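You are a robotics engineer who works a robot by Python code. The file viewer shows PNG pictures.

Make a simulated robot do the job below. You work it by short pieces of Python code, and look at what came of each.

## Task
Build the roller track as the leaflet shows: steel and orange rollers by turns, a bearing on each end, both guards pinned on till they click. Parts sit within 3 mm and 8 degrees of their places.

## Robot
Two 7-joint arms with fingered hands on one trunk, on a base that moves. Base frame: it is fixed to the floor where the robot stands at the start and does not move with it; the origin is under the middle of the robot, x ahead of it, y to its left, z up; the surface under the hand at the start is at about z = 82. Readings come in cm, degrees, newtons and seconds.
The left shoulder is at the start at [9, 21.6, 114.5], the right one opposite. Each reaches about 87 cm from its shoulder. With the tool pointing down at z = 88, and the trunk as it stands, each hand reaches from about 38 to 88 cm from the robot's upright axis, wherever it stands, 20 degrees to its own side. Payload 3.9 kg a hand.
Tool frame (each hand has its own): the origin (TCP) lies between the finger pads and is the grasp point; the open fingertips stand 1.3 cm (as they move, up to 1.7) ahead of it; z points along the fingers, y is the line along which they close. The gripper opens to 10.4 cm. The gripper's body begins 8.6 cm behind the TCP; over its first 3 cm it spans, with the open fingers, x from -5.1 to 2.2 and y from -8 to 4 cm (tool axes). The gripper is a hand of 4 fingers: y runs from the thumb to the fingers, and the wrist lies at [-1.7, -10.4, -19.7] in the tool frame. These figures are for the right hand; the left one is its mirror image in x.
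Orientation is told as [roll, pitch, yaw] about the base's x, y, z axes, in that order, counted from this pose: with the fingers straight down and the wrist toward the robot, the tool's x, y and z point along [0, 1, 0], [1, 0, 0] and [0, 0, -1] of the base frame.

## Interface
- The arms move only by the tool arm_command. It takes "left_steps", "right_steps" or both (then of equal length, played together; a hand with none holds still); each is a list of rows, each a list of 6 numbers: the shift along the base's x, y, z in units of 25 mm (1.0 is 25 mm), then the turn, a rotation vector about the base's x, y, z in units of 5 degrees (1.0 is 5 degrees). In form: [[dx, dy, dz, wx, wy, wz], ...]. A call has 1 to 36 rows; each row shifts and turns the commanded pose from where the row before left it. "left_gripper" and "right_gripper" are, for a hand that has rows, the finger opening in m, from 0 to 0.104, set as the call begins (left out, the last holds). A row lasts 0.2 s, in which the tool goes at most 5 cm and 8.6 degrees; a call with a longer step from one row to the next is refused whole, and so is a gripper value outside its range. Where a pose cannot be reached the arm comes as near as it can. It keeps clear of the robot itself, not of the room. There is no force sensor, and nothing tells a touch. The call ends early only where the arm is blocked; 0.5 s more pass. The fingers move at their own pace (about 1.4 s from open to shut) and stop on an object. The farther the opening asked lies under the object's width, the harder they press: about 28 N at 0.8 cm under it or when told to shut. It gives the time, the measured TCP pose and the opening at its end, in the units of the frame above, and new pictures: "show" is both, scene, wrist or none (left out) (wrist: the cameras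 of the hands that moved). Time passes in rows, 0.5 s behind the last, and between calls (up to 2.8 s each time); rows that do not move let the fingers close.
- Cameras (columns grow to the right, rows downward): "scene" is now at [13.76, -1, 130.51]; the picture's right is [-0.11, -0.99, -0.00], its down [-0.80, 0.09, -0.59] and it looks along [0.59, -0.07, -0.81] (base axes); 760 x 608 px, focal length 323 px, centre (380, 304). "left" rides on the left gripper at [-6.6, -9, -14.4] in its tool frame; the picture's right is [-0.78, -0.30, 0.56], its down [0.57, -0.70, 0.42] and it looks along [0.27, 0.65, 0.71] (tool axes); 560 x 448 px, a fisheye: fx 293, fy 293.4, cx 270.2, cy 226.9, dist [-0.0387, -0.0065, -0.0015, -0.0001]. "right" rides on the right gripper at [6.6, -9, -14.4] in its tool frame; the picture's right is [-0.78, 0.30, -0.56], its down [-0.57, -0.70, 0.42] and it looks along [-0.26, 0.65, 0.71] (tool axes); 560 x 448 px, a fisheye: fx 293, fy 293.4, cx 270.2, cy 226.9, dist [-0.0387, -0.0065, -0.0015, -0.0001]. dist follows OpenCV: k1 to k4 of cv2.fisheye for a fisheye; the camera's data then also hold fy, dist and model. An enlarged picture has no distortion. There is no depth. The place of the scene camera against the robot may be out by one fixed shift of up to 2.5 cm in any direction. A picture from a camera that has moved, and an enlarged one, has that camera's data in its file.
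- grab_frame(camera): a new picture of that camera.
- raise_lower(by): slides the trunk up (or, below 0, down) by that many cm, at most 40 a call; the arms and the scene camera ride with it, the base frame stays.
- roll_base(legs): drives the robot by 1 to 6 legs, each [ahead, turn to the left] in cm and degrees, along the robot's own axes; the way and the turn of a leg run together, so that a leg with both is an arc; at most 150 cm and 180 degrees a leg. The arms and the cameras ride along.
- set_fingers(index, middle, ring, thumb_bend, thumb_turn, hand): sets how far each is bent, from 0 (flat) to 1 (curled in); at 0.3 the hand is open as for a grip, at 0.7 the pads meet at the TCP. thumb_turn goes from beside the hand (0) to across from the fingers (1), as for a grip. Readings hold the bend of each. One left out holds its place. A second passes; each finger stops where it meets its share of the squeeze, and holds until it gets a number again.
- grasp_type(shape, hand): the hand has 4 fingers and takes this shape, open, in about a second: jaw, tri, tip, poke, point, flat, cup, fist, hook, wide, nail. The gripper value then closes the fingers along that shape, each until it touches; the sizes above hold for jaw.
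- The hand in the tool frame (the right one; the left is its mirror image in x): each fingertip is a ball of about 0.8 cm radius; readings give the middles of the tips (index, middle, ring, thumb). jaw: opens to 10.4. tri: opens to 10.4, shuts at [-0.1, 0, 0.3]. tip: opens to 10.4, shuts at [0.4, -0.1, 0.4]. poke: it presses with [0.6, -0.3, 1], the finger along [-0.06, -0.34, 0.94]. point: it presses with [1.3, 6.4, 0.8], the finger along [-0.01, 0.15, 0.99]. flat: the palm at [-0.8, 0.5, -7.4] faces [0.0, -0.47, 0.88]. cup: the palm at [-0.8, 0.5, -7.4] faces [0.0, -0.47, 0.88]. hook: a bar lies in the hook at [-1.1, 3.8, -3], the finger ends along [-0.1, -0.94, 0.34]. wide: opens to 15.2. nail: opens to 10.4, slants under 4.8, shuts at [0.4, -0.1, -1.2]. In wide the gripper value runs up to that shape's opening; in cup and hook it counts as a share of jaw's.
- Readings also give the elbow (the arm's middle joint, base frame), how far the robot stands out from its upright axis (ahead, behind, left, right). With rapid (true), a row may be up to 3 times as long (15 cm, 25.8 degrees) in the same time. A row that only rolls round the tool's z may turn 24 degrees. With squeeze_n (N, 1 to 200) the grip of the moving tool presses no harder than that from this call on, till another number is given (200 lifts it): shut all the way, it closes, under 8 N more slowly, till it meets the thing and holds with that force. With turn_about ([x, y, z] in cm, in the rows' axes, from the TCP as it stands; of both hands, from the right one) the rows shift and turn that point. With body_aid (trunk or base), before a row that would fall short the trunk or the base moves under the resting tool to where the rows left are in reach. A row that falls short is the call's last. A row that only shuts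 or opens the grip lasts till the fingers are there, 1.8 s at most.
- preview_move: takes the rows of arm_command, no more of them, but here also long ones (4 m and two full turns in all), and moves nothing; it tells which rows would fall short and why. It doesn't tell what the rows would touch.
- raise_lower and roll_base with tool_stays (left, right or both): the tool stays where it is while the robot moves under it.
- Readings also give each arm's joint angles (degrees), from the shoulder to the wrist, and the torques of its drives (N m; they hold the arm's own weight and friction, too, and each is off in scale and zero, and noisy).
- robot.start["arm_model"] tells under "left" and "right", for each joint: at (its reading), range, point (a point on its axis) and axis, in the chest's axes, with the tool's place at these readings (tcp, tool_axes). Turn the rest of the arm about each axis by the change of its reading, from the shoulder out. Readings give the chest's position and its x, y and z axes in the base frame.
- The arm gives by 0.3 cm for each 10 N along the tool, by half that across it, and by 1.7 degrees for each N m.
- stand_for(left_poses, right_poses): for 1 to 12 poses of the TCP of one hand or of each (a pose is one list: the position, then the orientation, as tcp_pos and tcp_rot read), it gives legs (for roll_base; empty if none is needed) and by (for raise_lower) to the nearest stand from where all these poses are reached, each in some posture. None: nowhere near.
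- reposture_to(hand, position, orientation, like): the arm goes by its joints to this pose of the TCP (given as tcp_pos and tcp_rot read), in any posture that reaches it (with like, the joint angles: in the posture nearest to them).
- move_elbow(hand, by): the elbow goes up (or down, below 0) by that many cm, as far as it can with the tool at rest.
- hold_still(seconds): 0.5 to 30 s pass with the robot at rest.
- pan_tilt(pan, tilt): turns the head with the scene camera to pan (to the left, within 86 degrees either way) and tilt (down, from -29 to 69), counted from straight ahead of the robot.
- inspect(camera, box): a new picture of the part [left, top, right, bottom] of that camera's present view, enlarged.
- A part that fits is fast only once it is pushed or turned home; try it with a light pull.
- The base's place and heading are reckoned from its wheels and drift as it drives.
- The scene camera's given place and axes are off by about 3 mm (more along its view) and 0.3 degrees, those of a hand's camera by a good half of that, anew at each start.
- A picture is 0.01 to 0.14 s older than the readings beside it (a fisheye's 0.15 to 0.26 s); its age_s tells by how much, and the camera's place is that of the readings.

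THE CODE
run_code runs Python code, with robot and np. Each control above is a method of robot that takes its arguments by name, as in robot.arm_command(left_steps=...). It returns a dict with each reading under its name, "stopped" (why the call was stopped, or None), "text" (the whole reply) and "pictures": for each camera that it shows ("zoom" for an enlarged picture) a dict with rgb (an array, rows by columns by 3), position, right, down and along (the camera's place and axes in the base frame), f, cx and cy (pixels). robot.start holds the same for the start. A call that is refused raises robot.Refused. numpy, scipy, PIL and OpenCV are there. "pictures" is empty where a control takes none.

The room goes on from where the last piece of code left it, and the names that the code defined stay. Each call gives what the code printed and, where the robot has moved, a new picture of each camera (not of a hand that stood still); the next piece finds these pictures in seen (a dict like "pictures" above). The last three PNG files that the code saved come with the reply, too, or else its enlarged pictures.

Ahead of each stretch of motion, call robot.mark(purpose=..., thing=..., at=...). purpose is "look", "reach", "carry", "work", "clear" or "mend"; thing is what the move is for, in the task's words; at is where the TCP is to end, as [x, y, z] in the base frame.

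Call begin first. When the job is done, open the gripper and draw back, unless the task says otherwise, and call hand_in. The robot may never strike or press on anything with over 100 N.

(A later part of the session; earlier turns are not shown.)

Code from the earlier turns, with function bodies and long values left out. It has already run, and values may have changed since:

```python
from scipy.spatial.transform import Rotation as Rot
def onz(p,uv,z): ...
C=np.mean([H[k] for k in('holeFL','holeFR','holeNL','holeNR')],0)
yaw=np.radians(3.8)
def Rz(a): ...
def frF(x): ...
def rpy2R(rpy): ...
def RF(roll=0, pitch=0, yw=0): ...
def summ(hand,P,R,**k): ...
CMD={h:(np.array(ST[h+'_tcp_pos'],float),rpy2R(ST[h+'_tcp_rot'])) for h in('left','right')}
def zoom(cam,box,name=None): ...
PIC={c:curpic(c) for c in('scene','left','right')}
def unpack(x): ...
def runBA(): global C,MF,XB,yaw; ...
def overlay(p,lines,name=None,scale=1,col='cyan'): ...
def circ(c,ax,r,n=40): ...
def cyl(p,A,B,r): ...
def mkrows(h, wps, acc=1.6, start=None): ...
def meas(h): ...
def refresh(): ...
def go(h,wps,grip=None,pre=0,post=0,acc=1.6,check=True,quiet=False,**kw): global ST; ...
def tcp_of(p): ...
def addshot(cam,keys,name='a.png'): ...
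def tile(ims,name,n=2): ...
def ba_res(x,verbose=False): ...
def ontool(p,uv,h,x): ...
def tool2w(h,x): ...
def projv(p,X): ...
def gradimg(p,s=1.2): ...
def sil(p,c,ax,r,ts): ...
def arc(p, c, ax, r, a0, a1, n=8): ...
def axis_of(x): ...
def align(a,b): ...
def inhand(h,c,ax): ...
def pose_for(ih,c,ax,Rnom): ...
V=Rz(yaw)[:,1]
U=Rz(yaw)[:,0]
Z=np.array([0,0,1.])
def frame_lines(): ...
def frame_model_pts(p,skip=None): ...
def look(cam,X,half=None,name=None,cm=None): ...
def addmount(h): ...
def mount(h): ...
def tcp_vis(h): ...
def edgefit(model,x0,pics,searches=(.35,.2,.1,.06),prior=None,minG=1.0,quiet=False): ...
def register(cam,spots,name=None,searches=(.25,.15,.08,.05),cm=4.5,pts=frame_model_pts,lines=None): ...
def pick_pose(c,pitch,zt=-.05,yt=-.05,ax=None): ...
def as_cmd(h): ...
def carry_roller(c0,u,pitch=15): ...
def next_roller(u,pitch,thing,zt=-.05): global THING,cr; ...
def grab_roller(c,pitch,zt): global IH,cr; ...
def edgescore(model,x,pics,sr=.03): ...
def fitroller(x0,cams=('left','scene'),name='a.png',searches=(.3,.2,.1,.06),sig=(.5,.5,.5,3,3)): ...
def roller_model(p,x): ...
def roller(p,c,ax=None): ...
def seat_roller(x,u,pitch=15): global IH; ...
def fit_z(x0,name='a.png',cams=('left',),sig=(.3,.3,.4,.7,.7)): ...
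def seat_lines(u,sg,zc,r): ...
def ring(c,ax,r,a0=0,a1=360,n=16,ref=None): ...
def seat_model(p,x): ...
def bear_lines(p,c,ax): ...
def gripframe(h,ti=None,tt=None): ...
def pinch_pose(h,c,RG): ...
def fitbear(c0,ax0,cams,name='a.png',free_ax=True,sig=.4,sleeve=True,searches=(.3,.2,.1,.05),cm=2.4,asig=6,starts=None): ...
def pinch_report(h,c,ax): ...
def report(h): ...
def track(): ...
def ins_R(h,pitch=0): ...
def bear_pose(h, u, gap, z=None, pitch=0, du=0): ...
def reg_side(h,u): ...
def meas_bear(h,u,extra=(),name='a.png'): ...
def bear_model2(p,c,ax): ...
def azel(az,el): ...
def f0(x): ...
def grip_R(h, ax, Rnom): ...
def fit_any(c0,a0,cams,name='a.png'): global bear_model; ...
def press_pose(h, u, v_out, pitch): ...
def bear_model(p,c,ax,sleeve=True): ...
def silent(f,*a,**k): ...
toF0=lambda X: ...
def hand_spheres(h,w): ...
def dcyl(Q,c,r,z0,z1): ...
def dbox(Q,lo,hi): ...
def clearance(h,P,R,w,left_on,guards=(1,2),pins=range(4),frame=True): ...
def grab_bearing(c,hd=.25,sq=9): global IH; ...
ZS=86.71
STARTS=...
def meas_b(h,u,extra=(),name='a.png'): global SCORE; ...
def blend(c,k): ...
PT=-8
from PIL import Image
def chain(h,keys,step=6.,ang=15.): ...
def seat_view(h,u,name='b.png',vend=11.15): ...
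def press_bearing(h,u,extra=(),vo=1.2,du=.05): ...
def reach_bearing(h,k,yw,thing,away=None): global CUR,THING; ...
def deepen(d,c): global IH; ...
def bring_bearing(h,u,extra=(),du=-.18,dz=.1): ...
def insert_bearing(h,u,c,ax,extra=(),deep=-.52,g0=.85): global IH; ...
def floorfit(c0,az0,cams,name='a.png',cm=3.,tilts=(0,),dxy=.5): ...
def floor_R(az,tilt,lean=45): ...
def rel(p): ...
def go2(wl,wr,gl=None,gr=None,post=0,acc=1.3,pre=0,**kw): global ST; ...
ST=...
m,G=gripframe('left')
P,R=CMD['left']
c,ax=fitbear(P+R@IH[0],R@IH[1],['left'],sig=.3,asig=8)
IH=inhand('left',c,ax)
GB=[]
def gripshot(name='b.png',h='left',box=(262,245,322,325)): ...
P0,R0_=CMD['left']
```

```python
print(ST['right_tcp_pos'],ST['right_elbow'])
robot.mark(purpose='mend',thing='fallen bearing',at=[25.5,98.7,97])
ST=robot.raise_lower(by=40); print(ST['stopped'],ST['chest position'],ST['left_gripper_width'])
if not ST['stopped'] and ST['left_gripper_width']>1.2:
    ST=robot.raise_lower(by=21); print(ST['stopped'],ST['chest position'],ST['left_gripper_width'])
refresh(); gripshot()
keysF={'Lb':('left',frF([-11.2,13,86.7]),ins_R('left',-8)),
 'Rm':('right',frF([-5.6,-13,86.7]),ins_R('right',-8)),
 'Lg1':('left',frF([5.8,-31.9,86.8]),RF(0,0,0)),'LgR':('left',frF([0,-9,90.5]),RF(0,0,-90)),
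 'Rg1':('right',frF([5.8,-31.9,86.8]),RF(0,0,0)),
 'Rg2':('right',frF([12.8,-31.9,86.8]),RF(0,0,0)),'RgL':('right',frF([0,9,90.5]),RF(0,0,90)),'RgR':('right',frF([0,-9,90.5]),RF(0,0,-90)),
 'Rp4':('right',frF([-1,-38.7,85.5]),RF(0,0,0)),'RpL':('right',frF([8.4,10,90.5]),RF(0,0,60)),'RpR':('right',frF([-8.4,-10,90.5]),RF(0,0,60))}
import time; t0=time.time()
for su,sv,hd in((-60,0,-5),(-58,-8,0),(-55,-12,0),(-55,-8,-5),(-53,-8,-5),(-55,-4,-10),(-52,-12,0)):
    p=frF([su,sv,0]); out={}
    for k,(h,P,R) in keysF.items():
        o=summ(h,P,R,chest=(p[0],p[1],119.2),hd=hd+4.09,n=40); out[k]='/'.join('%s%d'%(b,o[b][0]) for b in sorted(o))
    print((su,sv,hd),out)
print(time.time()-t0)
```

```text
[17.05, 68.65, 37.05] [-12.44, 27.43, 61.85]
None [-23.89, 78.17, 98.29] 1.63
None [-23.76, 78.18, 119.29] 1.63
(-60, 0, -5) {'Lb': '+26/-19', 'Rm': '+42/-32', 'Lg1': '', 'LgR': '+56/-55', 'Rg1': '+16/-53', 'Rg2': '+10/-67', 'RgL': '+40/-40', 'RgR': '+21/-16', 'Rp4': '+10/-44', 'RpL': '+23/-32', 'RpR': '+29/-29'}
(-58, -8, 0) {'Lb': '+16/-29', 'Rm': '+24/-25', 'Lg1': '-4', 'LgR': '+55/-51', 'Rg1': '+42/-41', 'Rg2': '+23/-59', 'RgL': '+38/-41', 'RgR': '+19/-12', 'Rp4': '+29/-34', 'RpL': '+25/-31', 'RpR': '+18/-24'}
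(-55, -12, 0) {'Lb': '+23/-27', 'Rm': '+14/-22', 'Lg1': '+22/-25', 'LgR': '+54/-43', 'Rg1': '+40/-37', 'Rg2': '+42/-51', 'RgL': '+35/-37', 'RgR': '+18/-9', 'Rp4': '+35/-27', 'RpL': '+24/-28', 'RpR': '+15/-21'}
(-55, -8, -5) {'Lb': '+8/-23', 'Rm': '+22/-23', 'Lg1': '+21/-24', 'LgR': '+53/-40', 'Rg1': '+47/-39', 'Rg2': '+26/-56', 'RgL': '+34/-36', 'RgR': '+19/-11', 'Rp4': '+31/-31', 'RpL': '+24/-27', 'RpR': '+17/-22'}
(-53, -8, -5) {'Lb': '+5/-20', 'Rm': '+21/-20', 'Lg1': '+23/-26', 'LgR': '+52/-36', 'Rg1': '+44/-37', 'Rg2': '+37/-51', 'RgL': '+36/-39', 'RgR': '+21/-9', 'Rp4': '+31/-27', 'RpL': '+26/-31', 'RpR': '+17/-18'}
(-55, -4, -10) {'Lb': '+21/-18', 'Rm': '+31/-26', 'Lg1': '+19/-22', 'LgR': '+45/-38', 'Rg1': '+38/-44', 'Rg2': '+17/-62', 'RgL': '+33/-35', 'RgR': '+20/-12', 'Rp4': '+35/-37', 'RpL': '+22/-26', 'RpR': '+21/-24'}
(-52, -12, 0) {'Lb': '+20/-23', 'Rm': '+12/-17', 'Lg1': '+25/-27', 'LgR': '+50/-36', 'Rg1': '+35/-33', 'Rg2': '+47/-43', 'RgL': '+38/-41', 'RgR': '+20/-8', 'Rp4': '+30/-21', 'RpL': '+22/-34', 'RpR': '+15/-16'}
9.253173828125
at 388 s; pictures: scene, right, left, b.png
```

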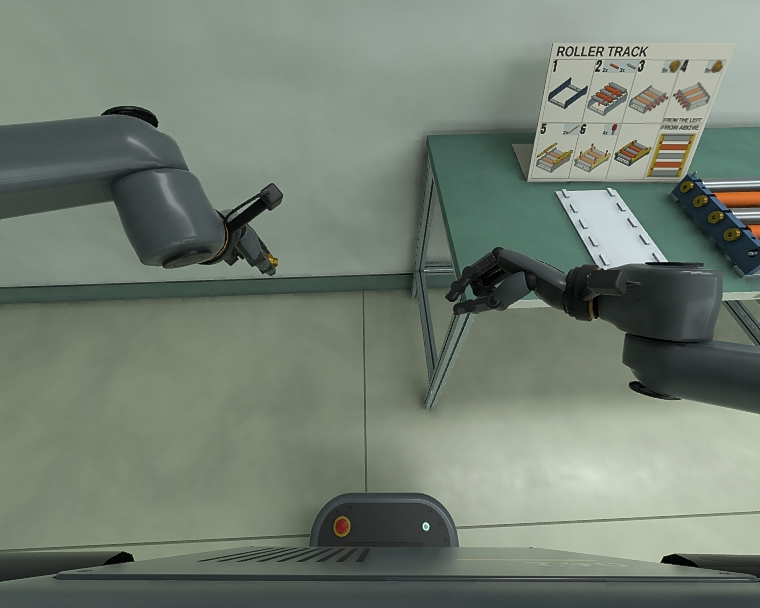

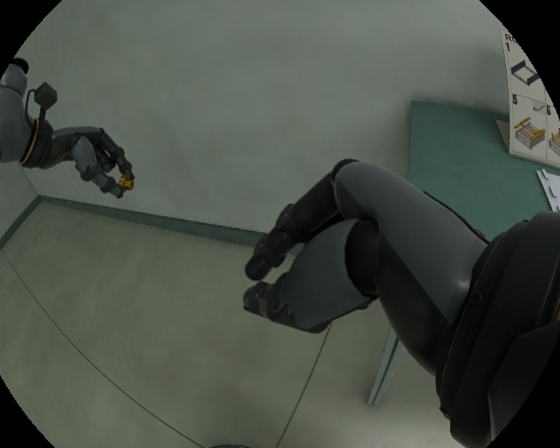

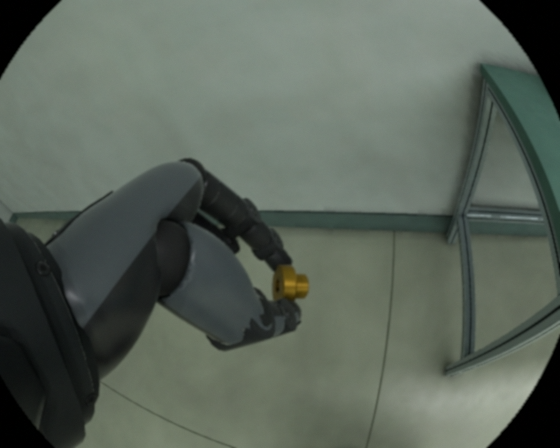

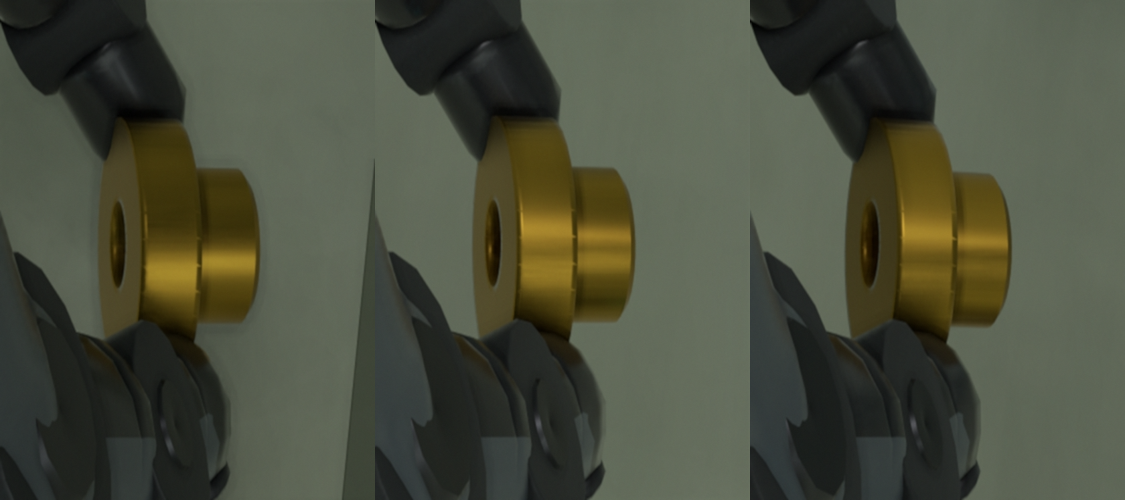

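```python
x,y,hd=ST['robot x, y, heading']; tx,ty=-3.9,-21.0
a=np.degrees(np.arctan2(ty-y,tx-x)); d=np.hypot(tx-x,ty-y); print(a,d)
robot.mark(purpose='mend',thing='fallen bearing',at=[44,2,97])
ST=robot.roll_base(legs=[[0,float(a-hd)],[float(d),0],[0,float(3.5-a)]])
print(ST['text']); refresh(); gripshot()
```

```text
-78.74119072026467 101.10575255641986
time: 400.8
left_tcp_pos: [43.39, 1.4, 96.92]
left_tcp_rot: [-17.0, 1.7, 39.2]
left_gripper_width: 1.59
left_shape: tip
left_bend: [0.65, 1.0, 1.0, 0.62, 1.0]
left_fingertips: [[-0.75, 1.43, 0.46], [1.05, -0.24, -5.78], [3.0, -0.52, -6.47], [-0.08, -1.93, 0.31]]
left_joint angles: [69.4, 88.7, -70.7, 129.1, -124.4, 69.1, -71.4]
left_joint torques: [8.33, 4.48, 7.35, -2.89, -0.11, -0.18, 0.04]
left_elbow: [12.48, 27.89, 125.18]
right_tcp_pos: [36.33, -29.17, 97.98]
right_tcp_rot: [50.0, -0.1, 13.1]
right_gripper_width: 0.16
right_shape: tip
right_bend: [0.69, 0.93, 0.95, 0.7, 1.0]
right_fingertips: [[0.69, 0.84, 0.35], [-1.13, -0.33, -4.63], [-3.07, -0.73, -5.3], [-0.06, -1.07, 0.32]]
right_joint angles: [13.0, 100.3, -48.0, 143.3, 16.7, -2.8, 114.2]
right_joint torques: [8.09, 6.05, 5.6, 2.81, -0.9, 0.72, -0.05]
right_elbow: [8.76, -71.61, 122.86]
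trunk travel left (down, up): [-64.6, 29.4]
robot x, y, heading: [-4.69, -21.27, 3.2]
stands out: [53.6, 24.3, 55.5, 58.4]
chest position: [-4.88, -21.37, 119.3]
chest axes: [[0.9983, 0.0581, -0.0002], [-0.0581, 0.9983, 0.0003], [0.0002, -0.0003, 1.0]]
head pan, tilt: [0.1, 55.1]
at 401 s; pictures: scene, right, left, b.png
```

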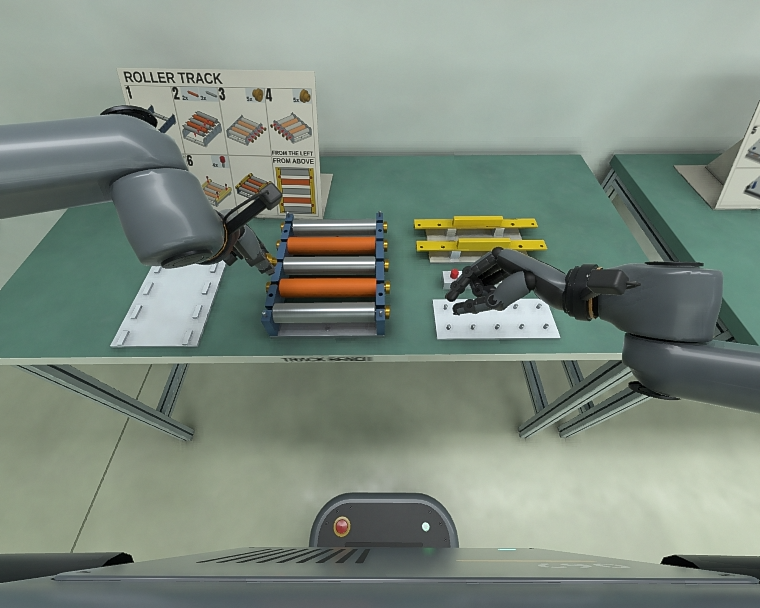

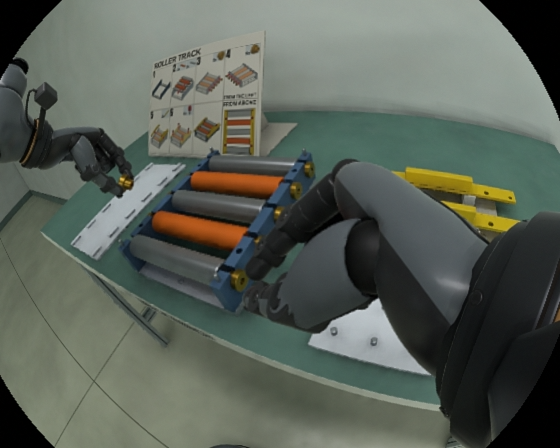

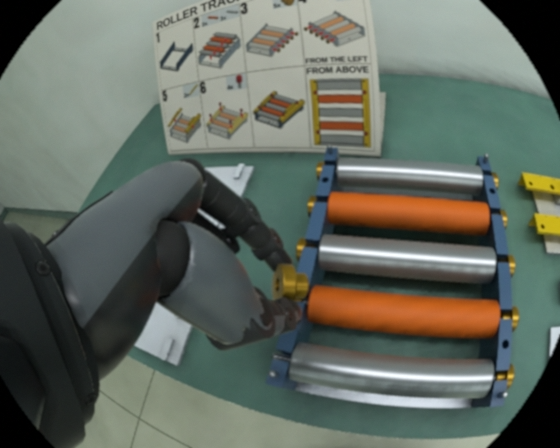

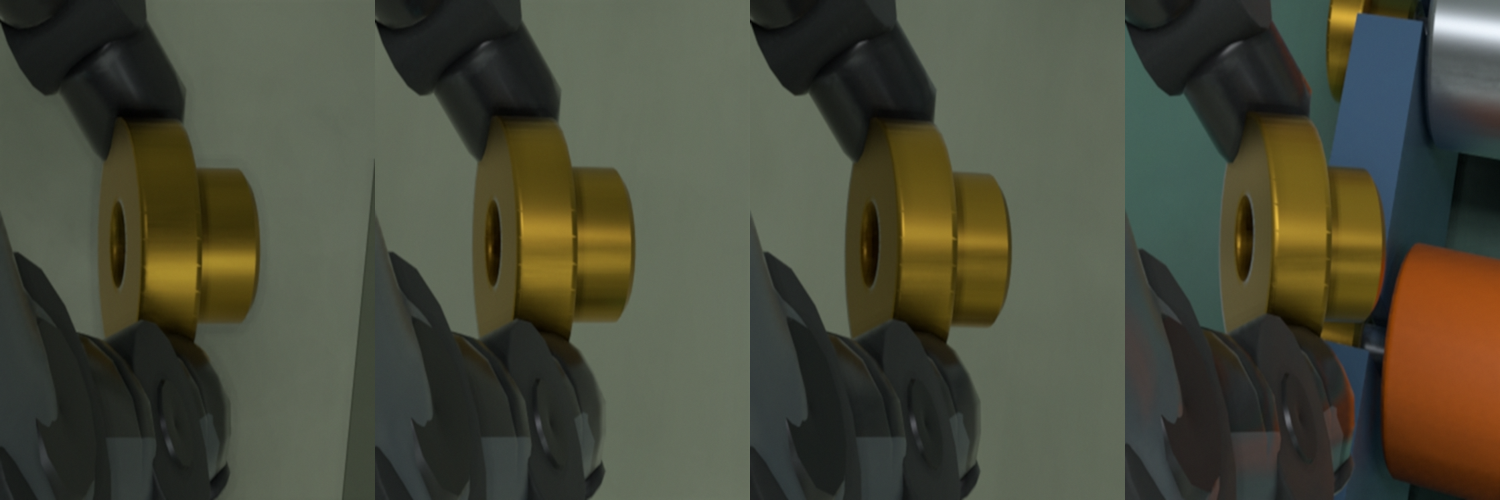

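```python
print(C,yaw,U,V)
S=PIC['scene']
overlay(S,frame_lines(),'a.png',scale=2)
```

```text
[49.68 -6.88 88.3 ] 0.07132828412972285 [1.   0.07 0.  ] [-0.07  1.    0.  ]
at 401 s; pictures: a.png
```

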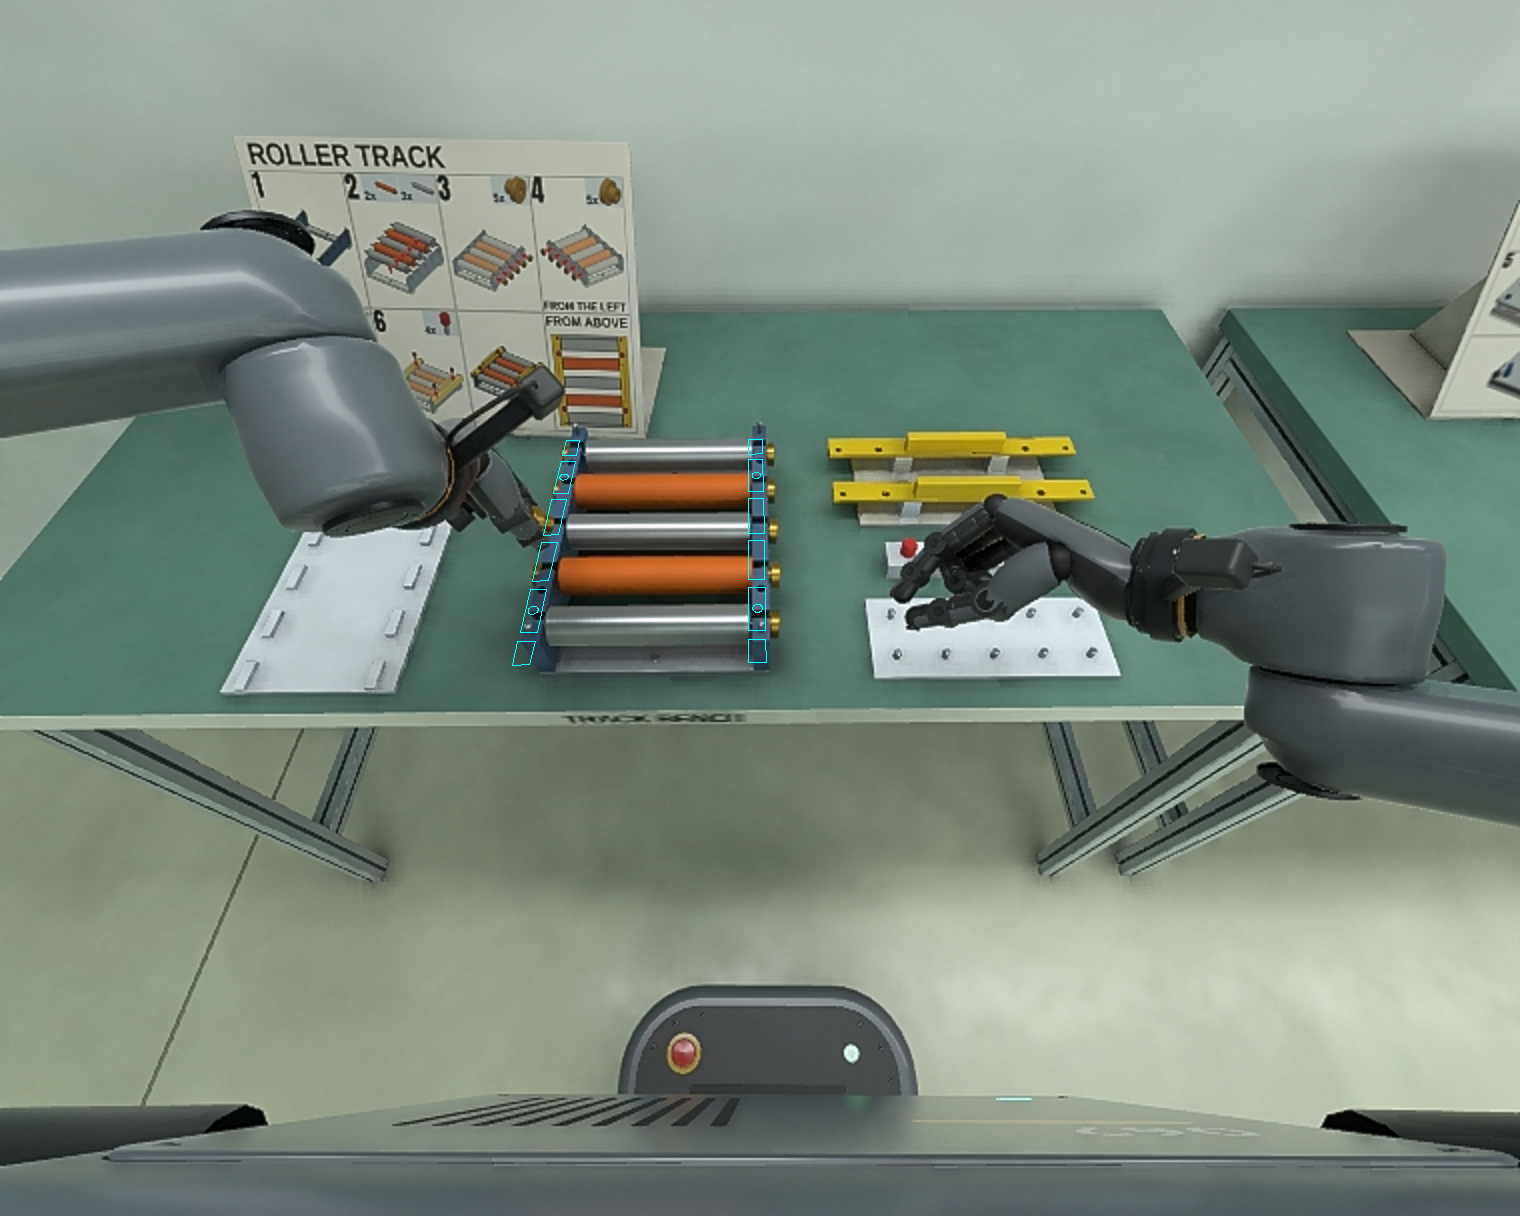

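```python
pz=zoom('scene',[250,200,420,336],'a.png'); print(pz['rgb'].shape)
```

```text
(608, 760, 3)
at 401 s; pictures: a.png
```

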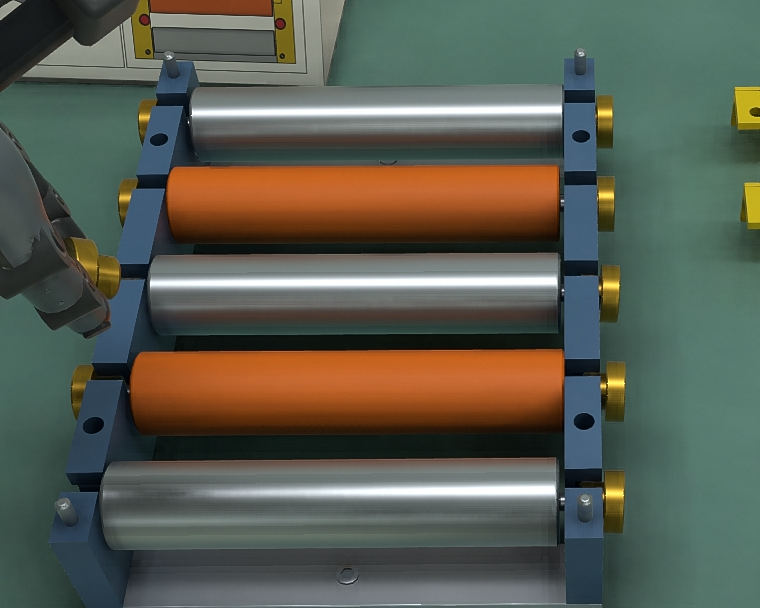

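```python
obs={(8.4,10):(159,139.5),(8.4,-10):(581,136),(-8.4,10):(93.5,425),(-8.4,-10):(584,421)}
A=np.array(list(obs)); B=np.array([onz(pz,uv,88.3)[:2] for uv in obs.values()])
Bm=B.mean(0); th=np.arctan2((A[:,0]*(B-Bm)[:,1]-A[:,1]*(B-Bm)[:,0]).sum(),(A*(B-Bm)).sum()); print(Bm,np.degrees(th),(B-Bm)-A@Rz(th)[:2,:2].T)
OLDF=(C.copy(),yaw)
def setF(cx,cy,th):
    global C,yaw,U,V
    C=np.array([cx,cy,88.3]); yaw=float(th); U=Rz(yaw)[:,0].copy(); V=Rz(yaw)[:,1].copy()
setF(Bm[0],Bm[1],th)
for h in('left','right'): CMD[h]=meas(h)
spots=[(u,v,88.3) for u in(-10,-2,8) for v in(-10,10)]
for cam in('scene','left','right'): register(cam,spots,name=cam[0]+'.png',searches=(.35,.2,.1,.05))
```

```text
[51.96 -7.03] 4.022912895367931 [[-0.   -0.  ]
 [ 0.01 -0.  ]
 [-0.   -0.  ]
 [-0.01  0.01]]
fit n 165 median 0.003 inliers 1.0
scene d [ 0.06 -0.01 -0.01  0.    0.02  0.03]
fit n 176 median 0.003 inliers 1.0
left d [ 0.01  0.06 -0.01 -0.06 -0.01  0.02]
fit n 226 median 0.003 inliers 1.0
right d [ 0.02  0.1   0.09 -0.01  0.12  0.06]
at 401 s; pictures: s.png, l.png, r.png
```

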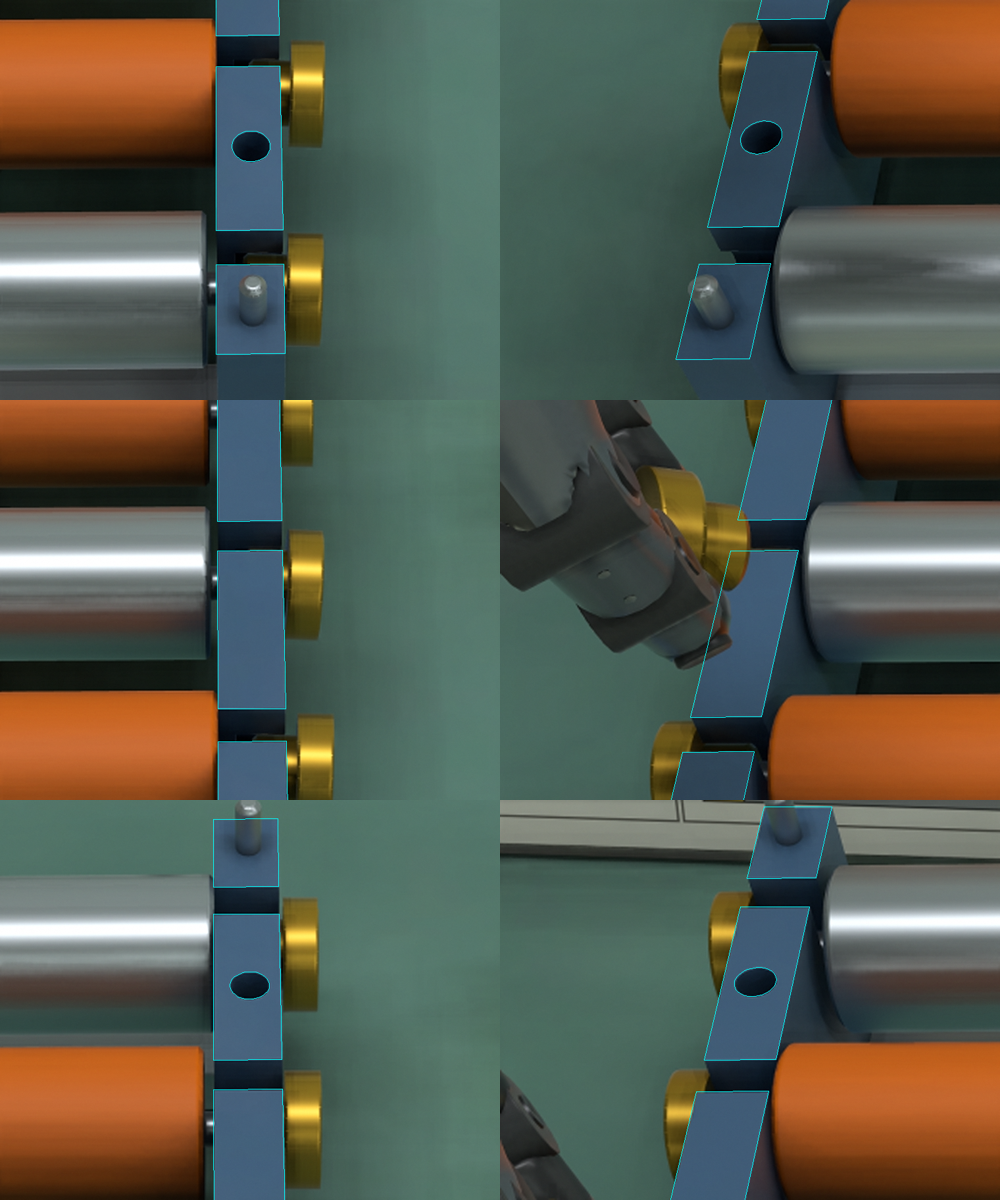

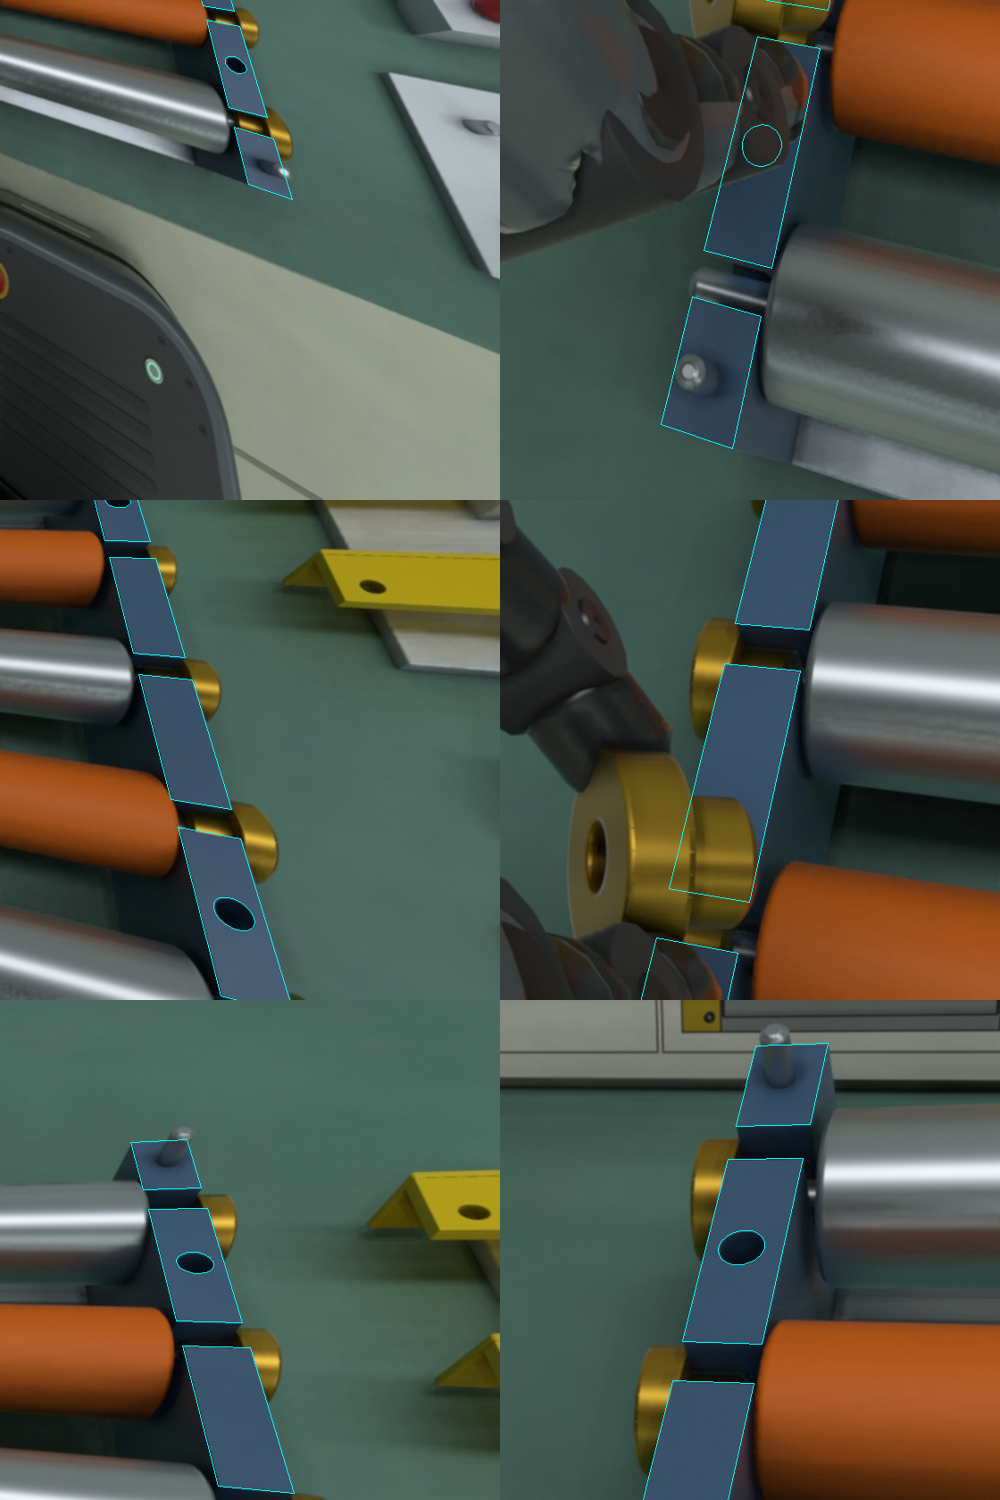

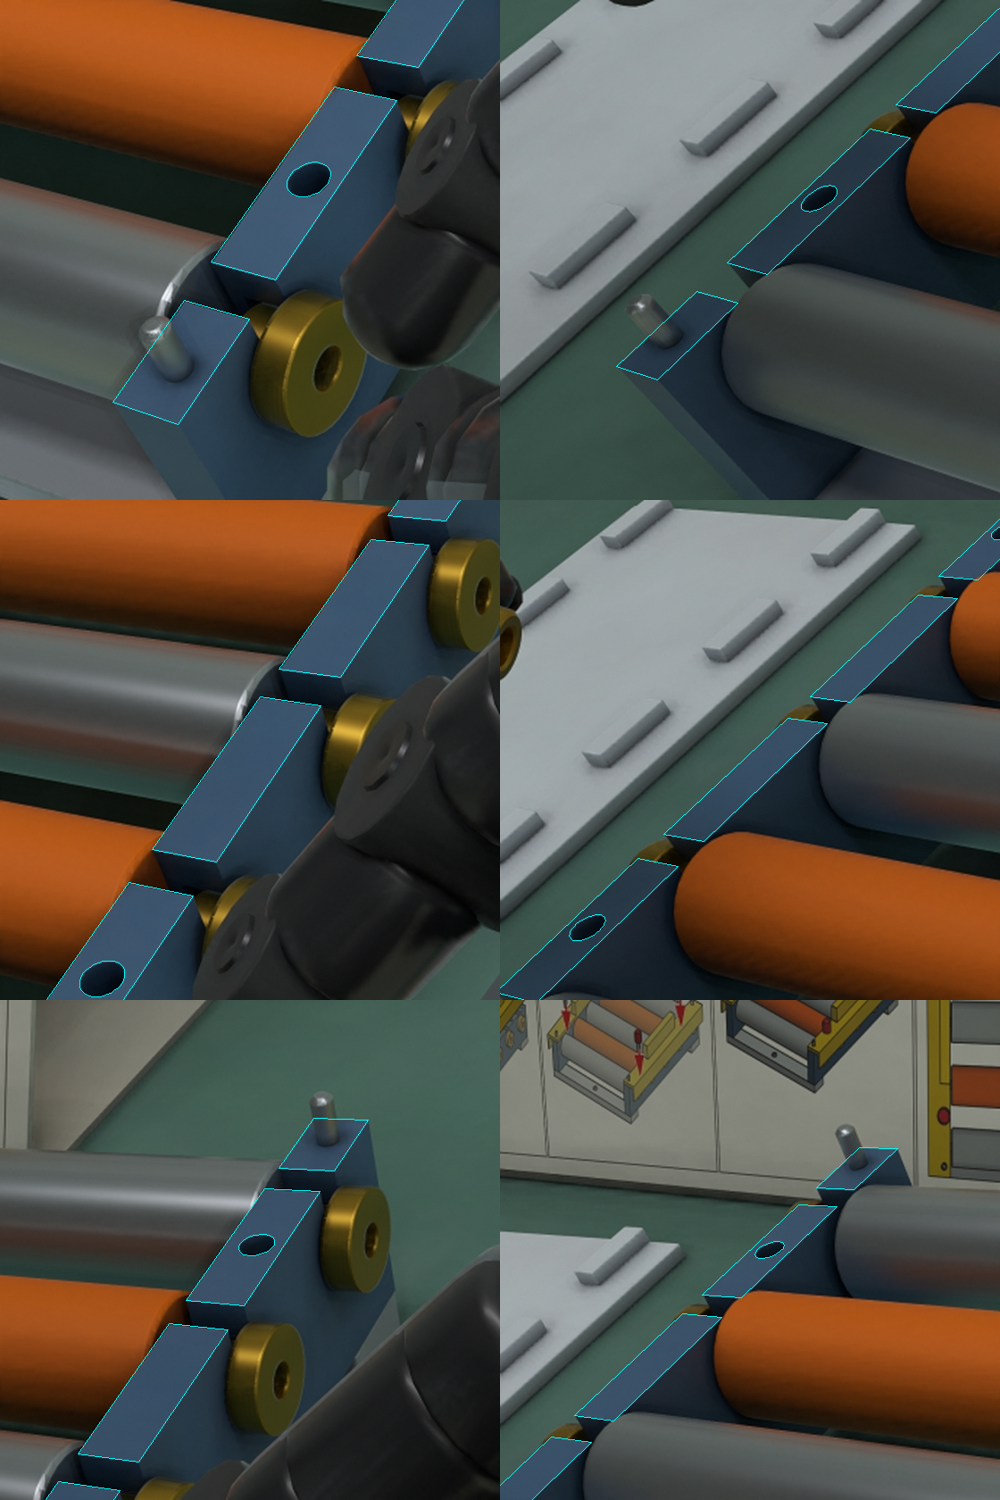

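```python
setF(C[0]-.03,C[1]-.05,yaw)
for cam in('scene','left','right'): silent(register,cam,spots)
P,R=CMD['left']
c,ax=fitbear(P+R@IH[0],R@IH[1],['left','scene','right'],starts=STARTS,asig=12,name='b.png'); IH=inhand('left',c,ax); pinch_report('left',c,ax)
u=-11.2; h='left'
print(clearance(h,*bear_pose(h,u,.9,pitch=PT),2.4,[]), Rot.from_matrix(Rz(yaw).T@bear_pose(h,u,.9,pitch=PT)[1]@rpy2R([0,0,0]).T).as_euler('xyz',degrees=True))
wps=[(*bear_pose(h,u,2.6,93.0,pitch=PT),2.4,3.0),(*bear_pose(h,u,1.0,ZS,pitch=PT),1.6)]
rows,pts=mkrows(h,wps,.8); print(len(rows),[clearance(h,P,R,2.4,[])[0] for P,R in pts])
print(robot.preview_move(left_steps=[[float(x) for x in r] for r in rows])['text'])
```

```text
score [95, 95, 94, 94, 94, 94, 94, 94, 94, 93, 93, 93, 92] face [-7.82  8.86 96.81] axis [0.307, -0.797, -0.521]
depth of tips 0.29 0.4 mid off (F) [ 0.13 -0.26 -0.1 ] axis in tool [-0.64 -0.19  0.75] face in tool [-0.18 -0.03  0.17]
(1.17, 'frame', 18) [-49.42   0.22  11.11]
16 [6.96, 6.76, 6.43, 6.04, 5.65, 5.26, 4.89, 4.63, 4.5, 4.36, 3.8, 3.03, 2.16, 1.7, 1.39, 1.27]
every row is in reach
left fingertips at the last pose, as now bent (base frame): [[41.4, 5.4, 86.9], [38.3, 10.8, 89.5], [37.6, 12.4, 88.5], [38.1, 5.2, 86.4]]
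at 401 s; pictures: scene, b.png
```

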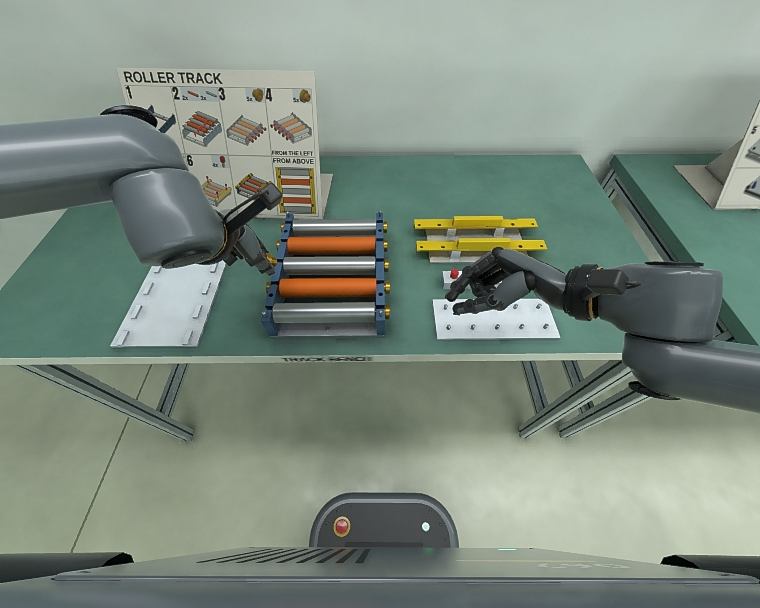

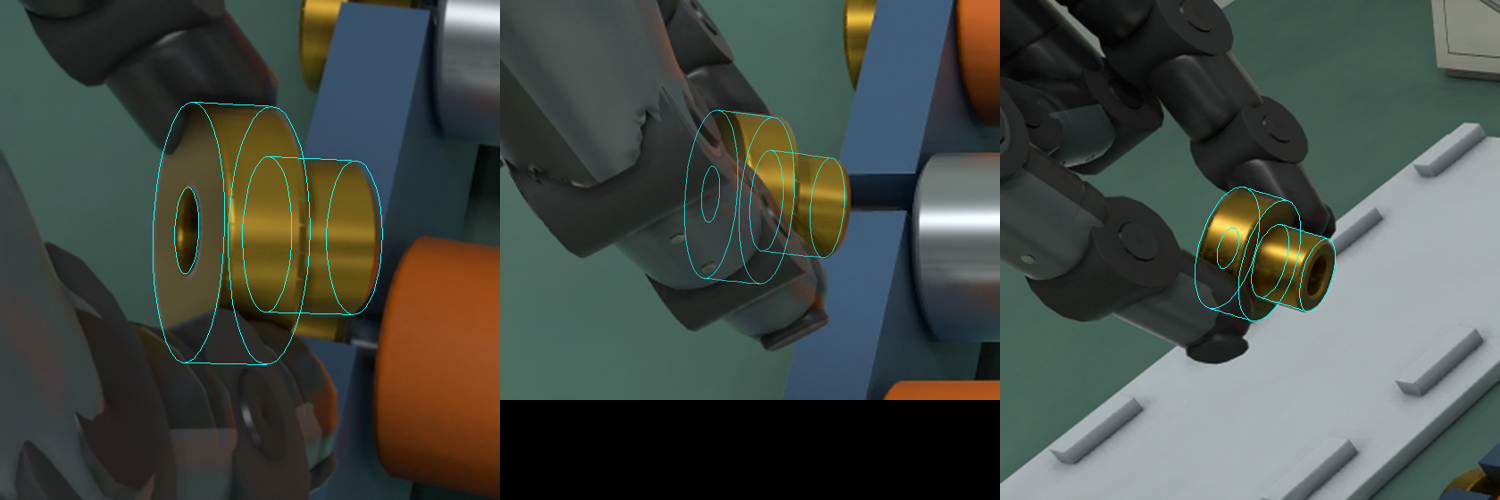

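```python
THING='bearing for the left rail'
robot.mark(purpose='carry',thing=THING,at=bear_pose(h,u,-.5,pitch=PT)[0].tolist())
go(h,wps,acc=.8,post=2)
c,ax=meas_b(h,u)
```

```text
left F [-11.19  13.74  86.59] err [ 0.02 -0.   -0.09] [-0.29  0.02 -0.03] w 1.59 stop None t 406.2 chest 119.18 29.4
  q [-23.2, 49.7, 0.9, 108.3, -87.5, 33.3, -171.7] tq [2.71, 7.27, 6.54, 6.64, 0.89, -0.59, 0.08] tips [-0.75, 1.43, 0.46] [-0.08, -1.93, 0.31]
score [80, 80, 80, 80, 80, 80, 80, 80, 80, 80, 80, 80, 79] face [-11.19  13.43  86.63] axis [-0.001, -1.0, -0.005]
SLEEVE END du 0.00 dz -0.09 gap 0.93 inhand (array([-0.17, -0.04,  0.27]), array([-0.63, -0.19,  0.75])) reg [-0.02 -0.11 -0.04 -0.04  0.02 -0.06]
at 406 s; pictures: scene, left, a.png
```

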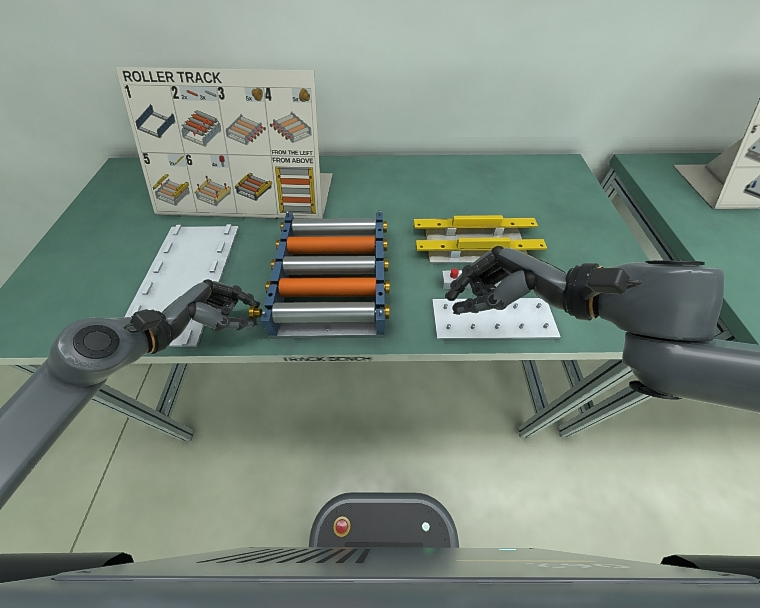

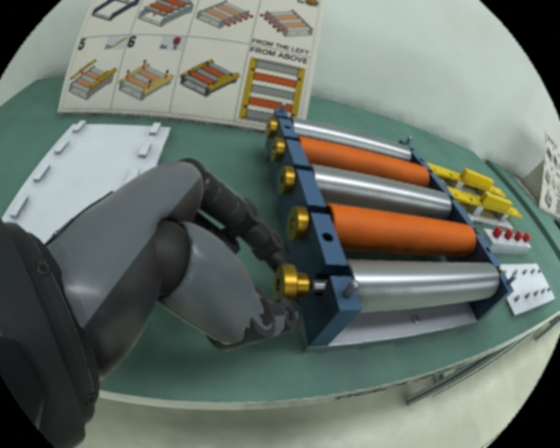

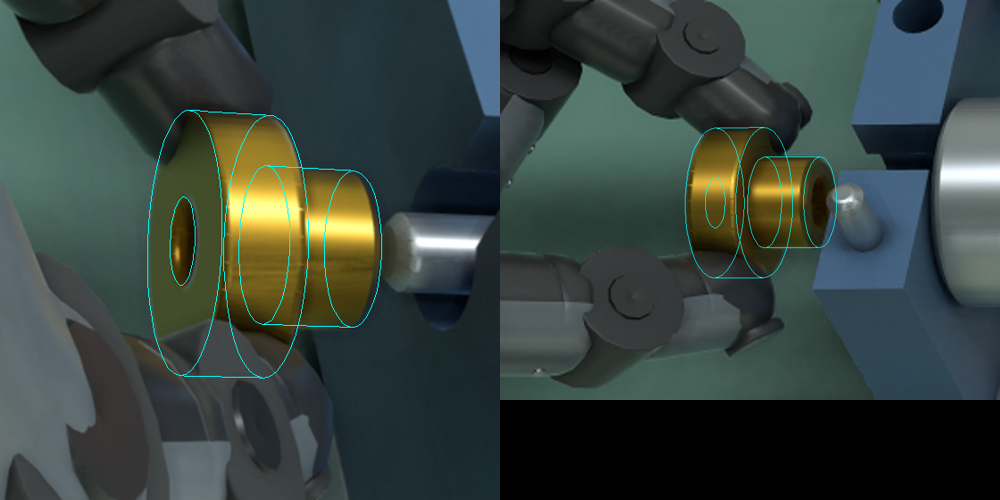

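```python
print(ST['left_elbow']); c,ax,ok=insert_bearing('left',-11.2,c,ax,deep=-.5,g0=.8); print(ok)
```

```text
[-8.23, 22.76, 101.65]
left F [-11.23  12.48  86.8 ] err [-0.01  0.17  0.03] [ 0.29  0.08 -0.17] w 1.58 stop None t 407.6 chest 119.18 29.4
  q [-22.6, 50.4, -0.5, 109.8, -90.4, 32.1, -168.0] tq [3.5, 6.17, 5.79, 7.02, 1.12, -0.5, 0.04] tips [-0.75, 1.43, 0.46] [0.12, -1.91, 0.36]
score [65, 65, 65, 64, 64, 64, 58, 57, 57, 55, 50, 47, 47] face [-11.14  12.12  86.8 ] axis [-0.016, -0.998, -0.061]
SLEEVE END du 0.03 dz -0.02 gap -0.37 inhand (array([-0.15,  0.04,  0.14]), array([-0.58, -0.21,  0.78])) reg [-0.06 -0.12 -0.01 -0.03  0.    0.01]
True
at 408 s; pictures: scene, left, a.png
```

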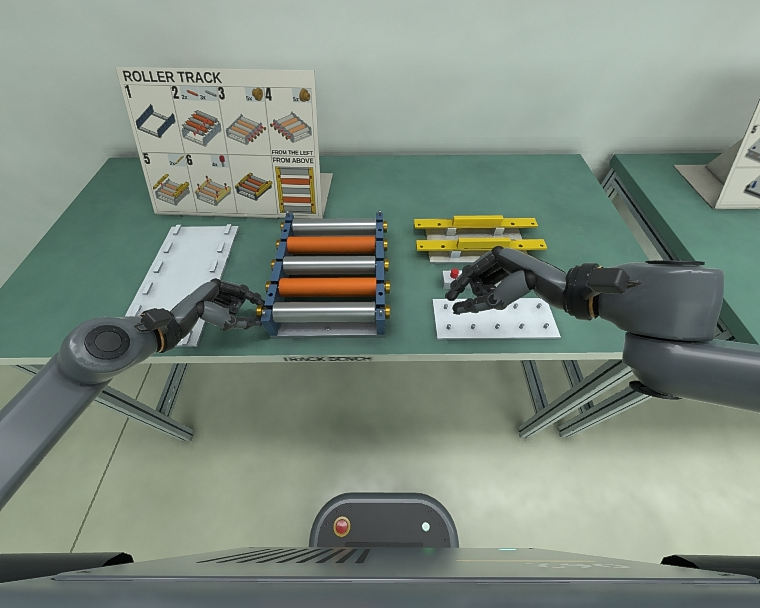

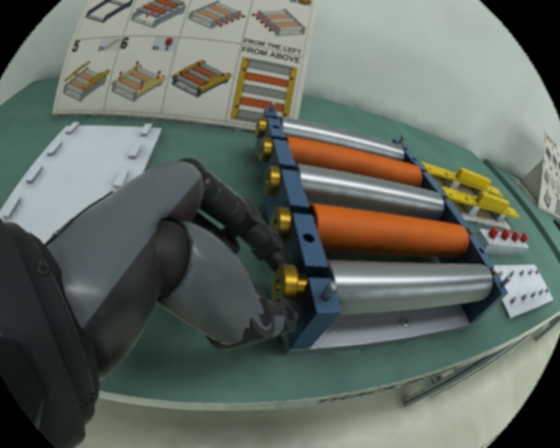

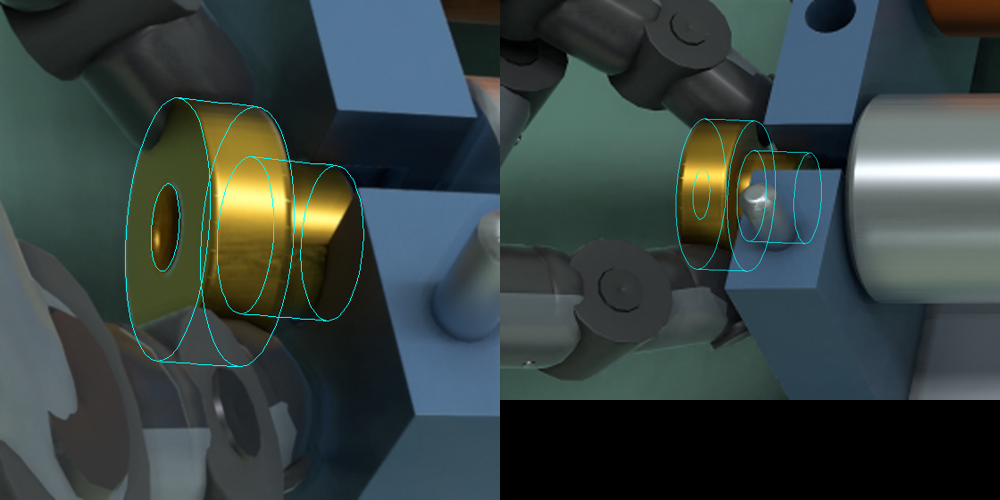

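```python
def tip_pose(h,u,v_tip,dz=.03,pitch=None):
    s=1 if h=='right' else -1; R=ins_R(h,PT if pitch is None else pitch)
    return frF([u,-s*v_tip,ZS+dz])-R@np.array([.68*s,.84,.37]),R
h='left'; u=-11.2; P0,R0_=CMD[h]
robot.mark(purpose='work',thing=THING,at=tip_pose(h,u,11.7)[0].tolist())
go(h,[(P0+.9*V,R0_,.9,.4),(*tip_pose(h,u,13.5),.9)],grip=3.1,pre=3,quiet=True)
go(h,[(*tip_pose(h,u,11.72),.4)],grip=.3,pre=4,post=2,acc=.45,squeeze_n=25)
refresh(); silent(reg_side,h,u)
r=fitbear(frF([u,11.55,86.7]),-V,[h,'scene'],name='b.png',sleeve=False)
pz=zoom('scene',[250,200,420,336],'a.png')
```

```text
left F [-12.12  12.93  86.51] err [0.04 0.63 0.01] [-0.14 -0.2   0.32] w 0.16 stop None t 413.7 chest 119.16 29.4
  q [-24.5, 52.8, 0.4, 112.1, -94.0, 31.2, -165.4] tq [2.52, 5.58, 3.1, 10.03, 1.16, 0.04, 0.03] tips [-0.68, 0.7, 0.39] [-0.06, -0.96, 0.3]
score [51, 51, 51, 50, 50, 50, 49] face [-11.14  11.51  86.66] axis [-0.005, -1.0, -0.0]
at 414 s; pictures: scene, left, b.png, a.png
```

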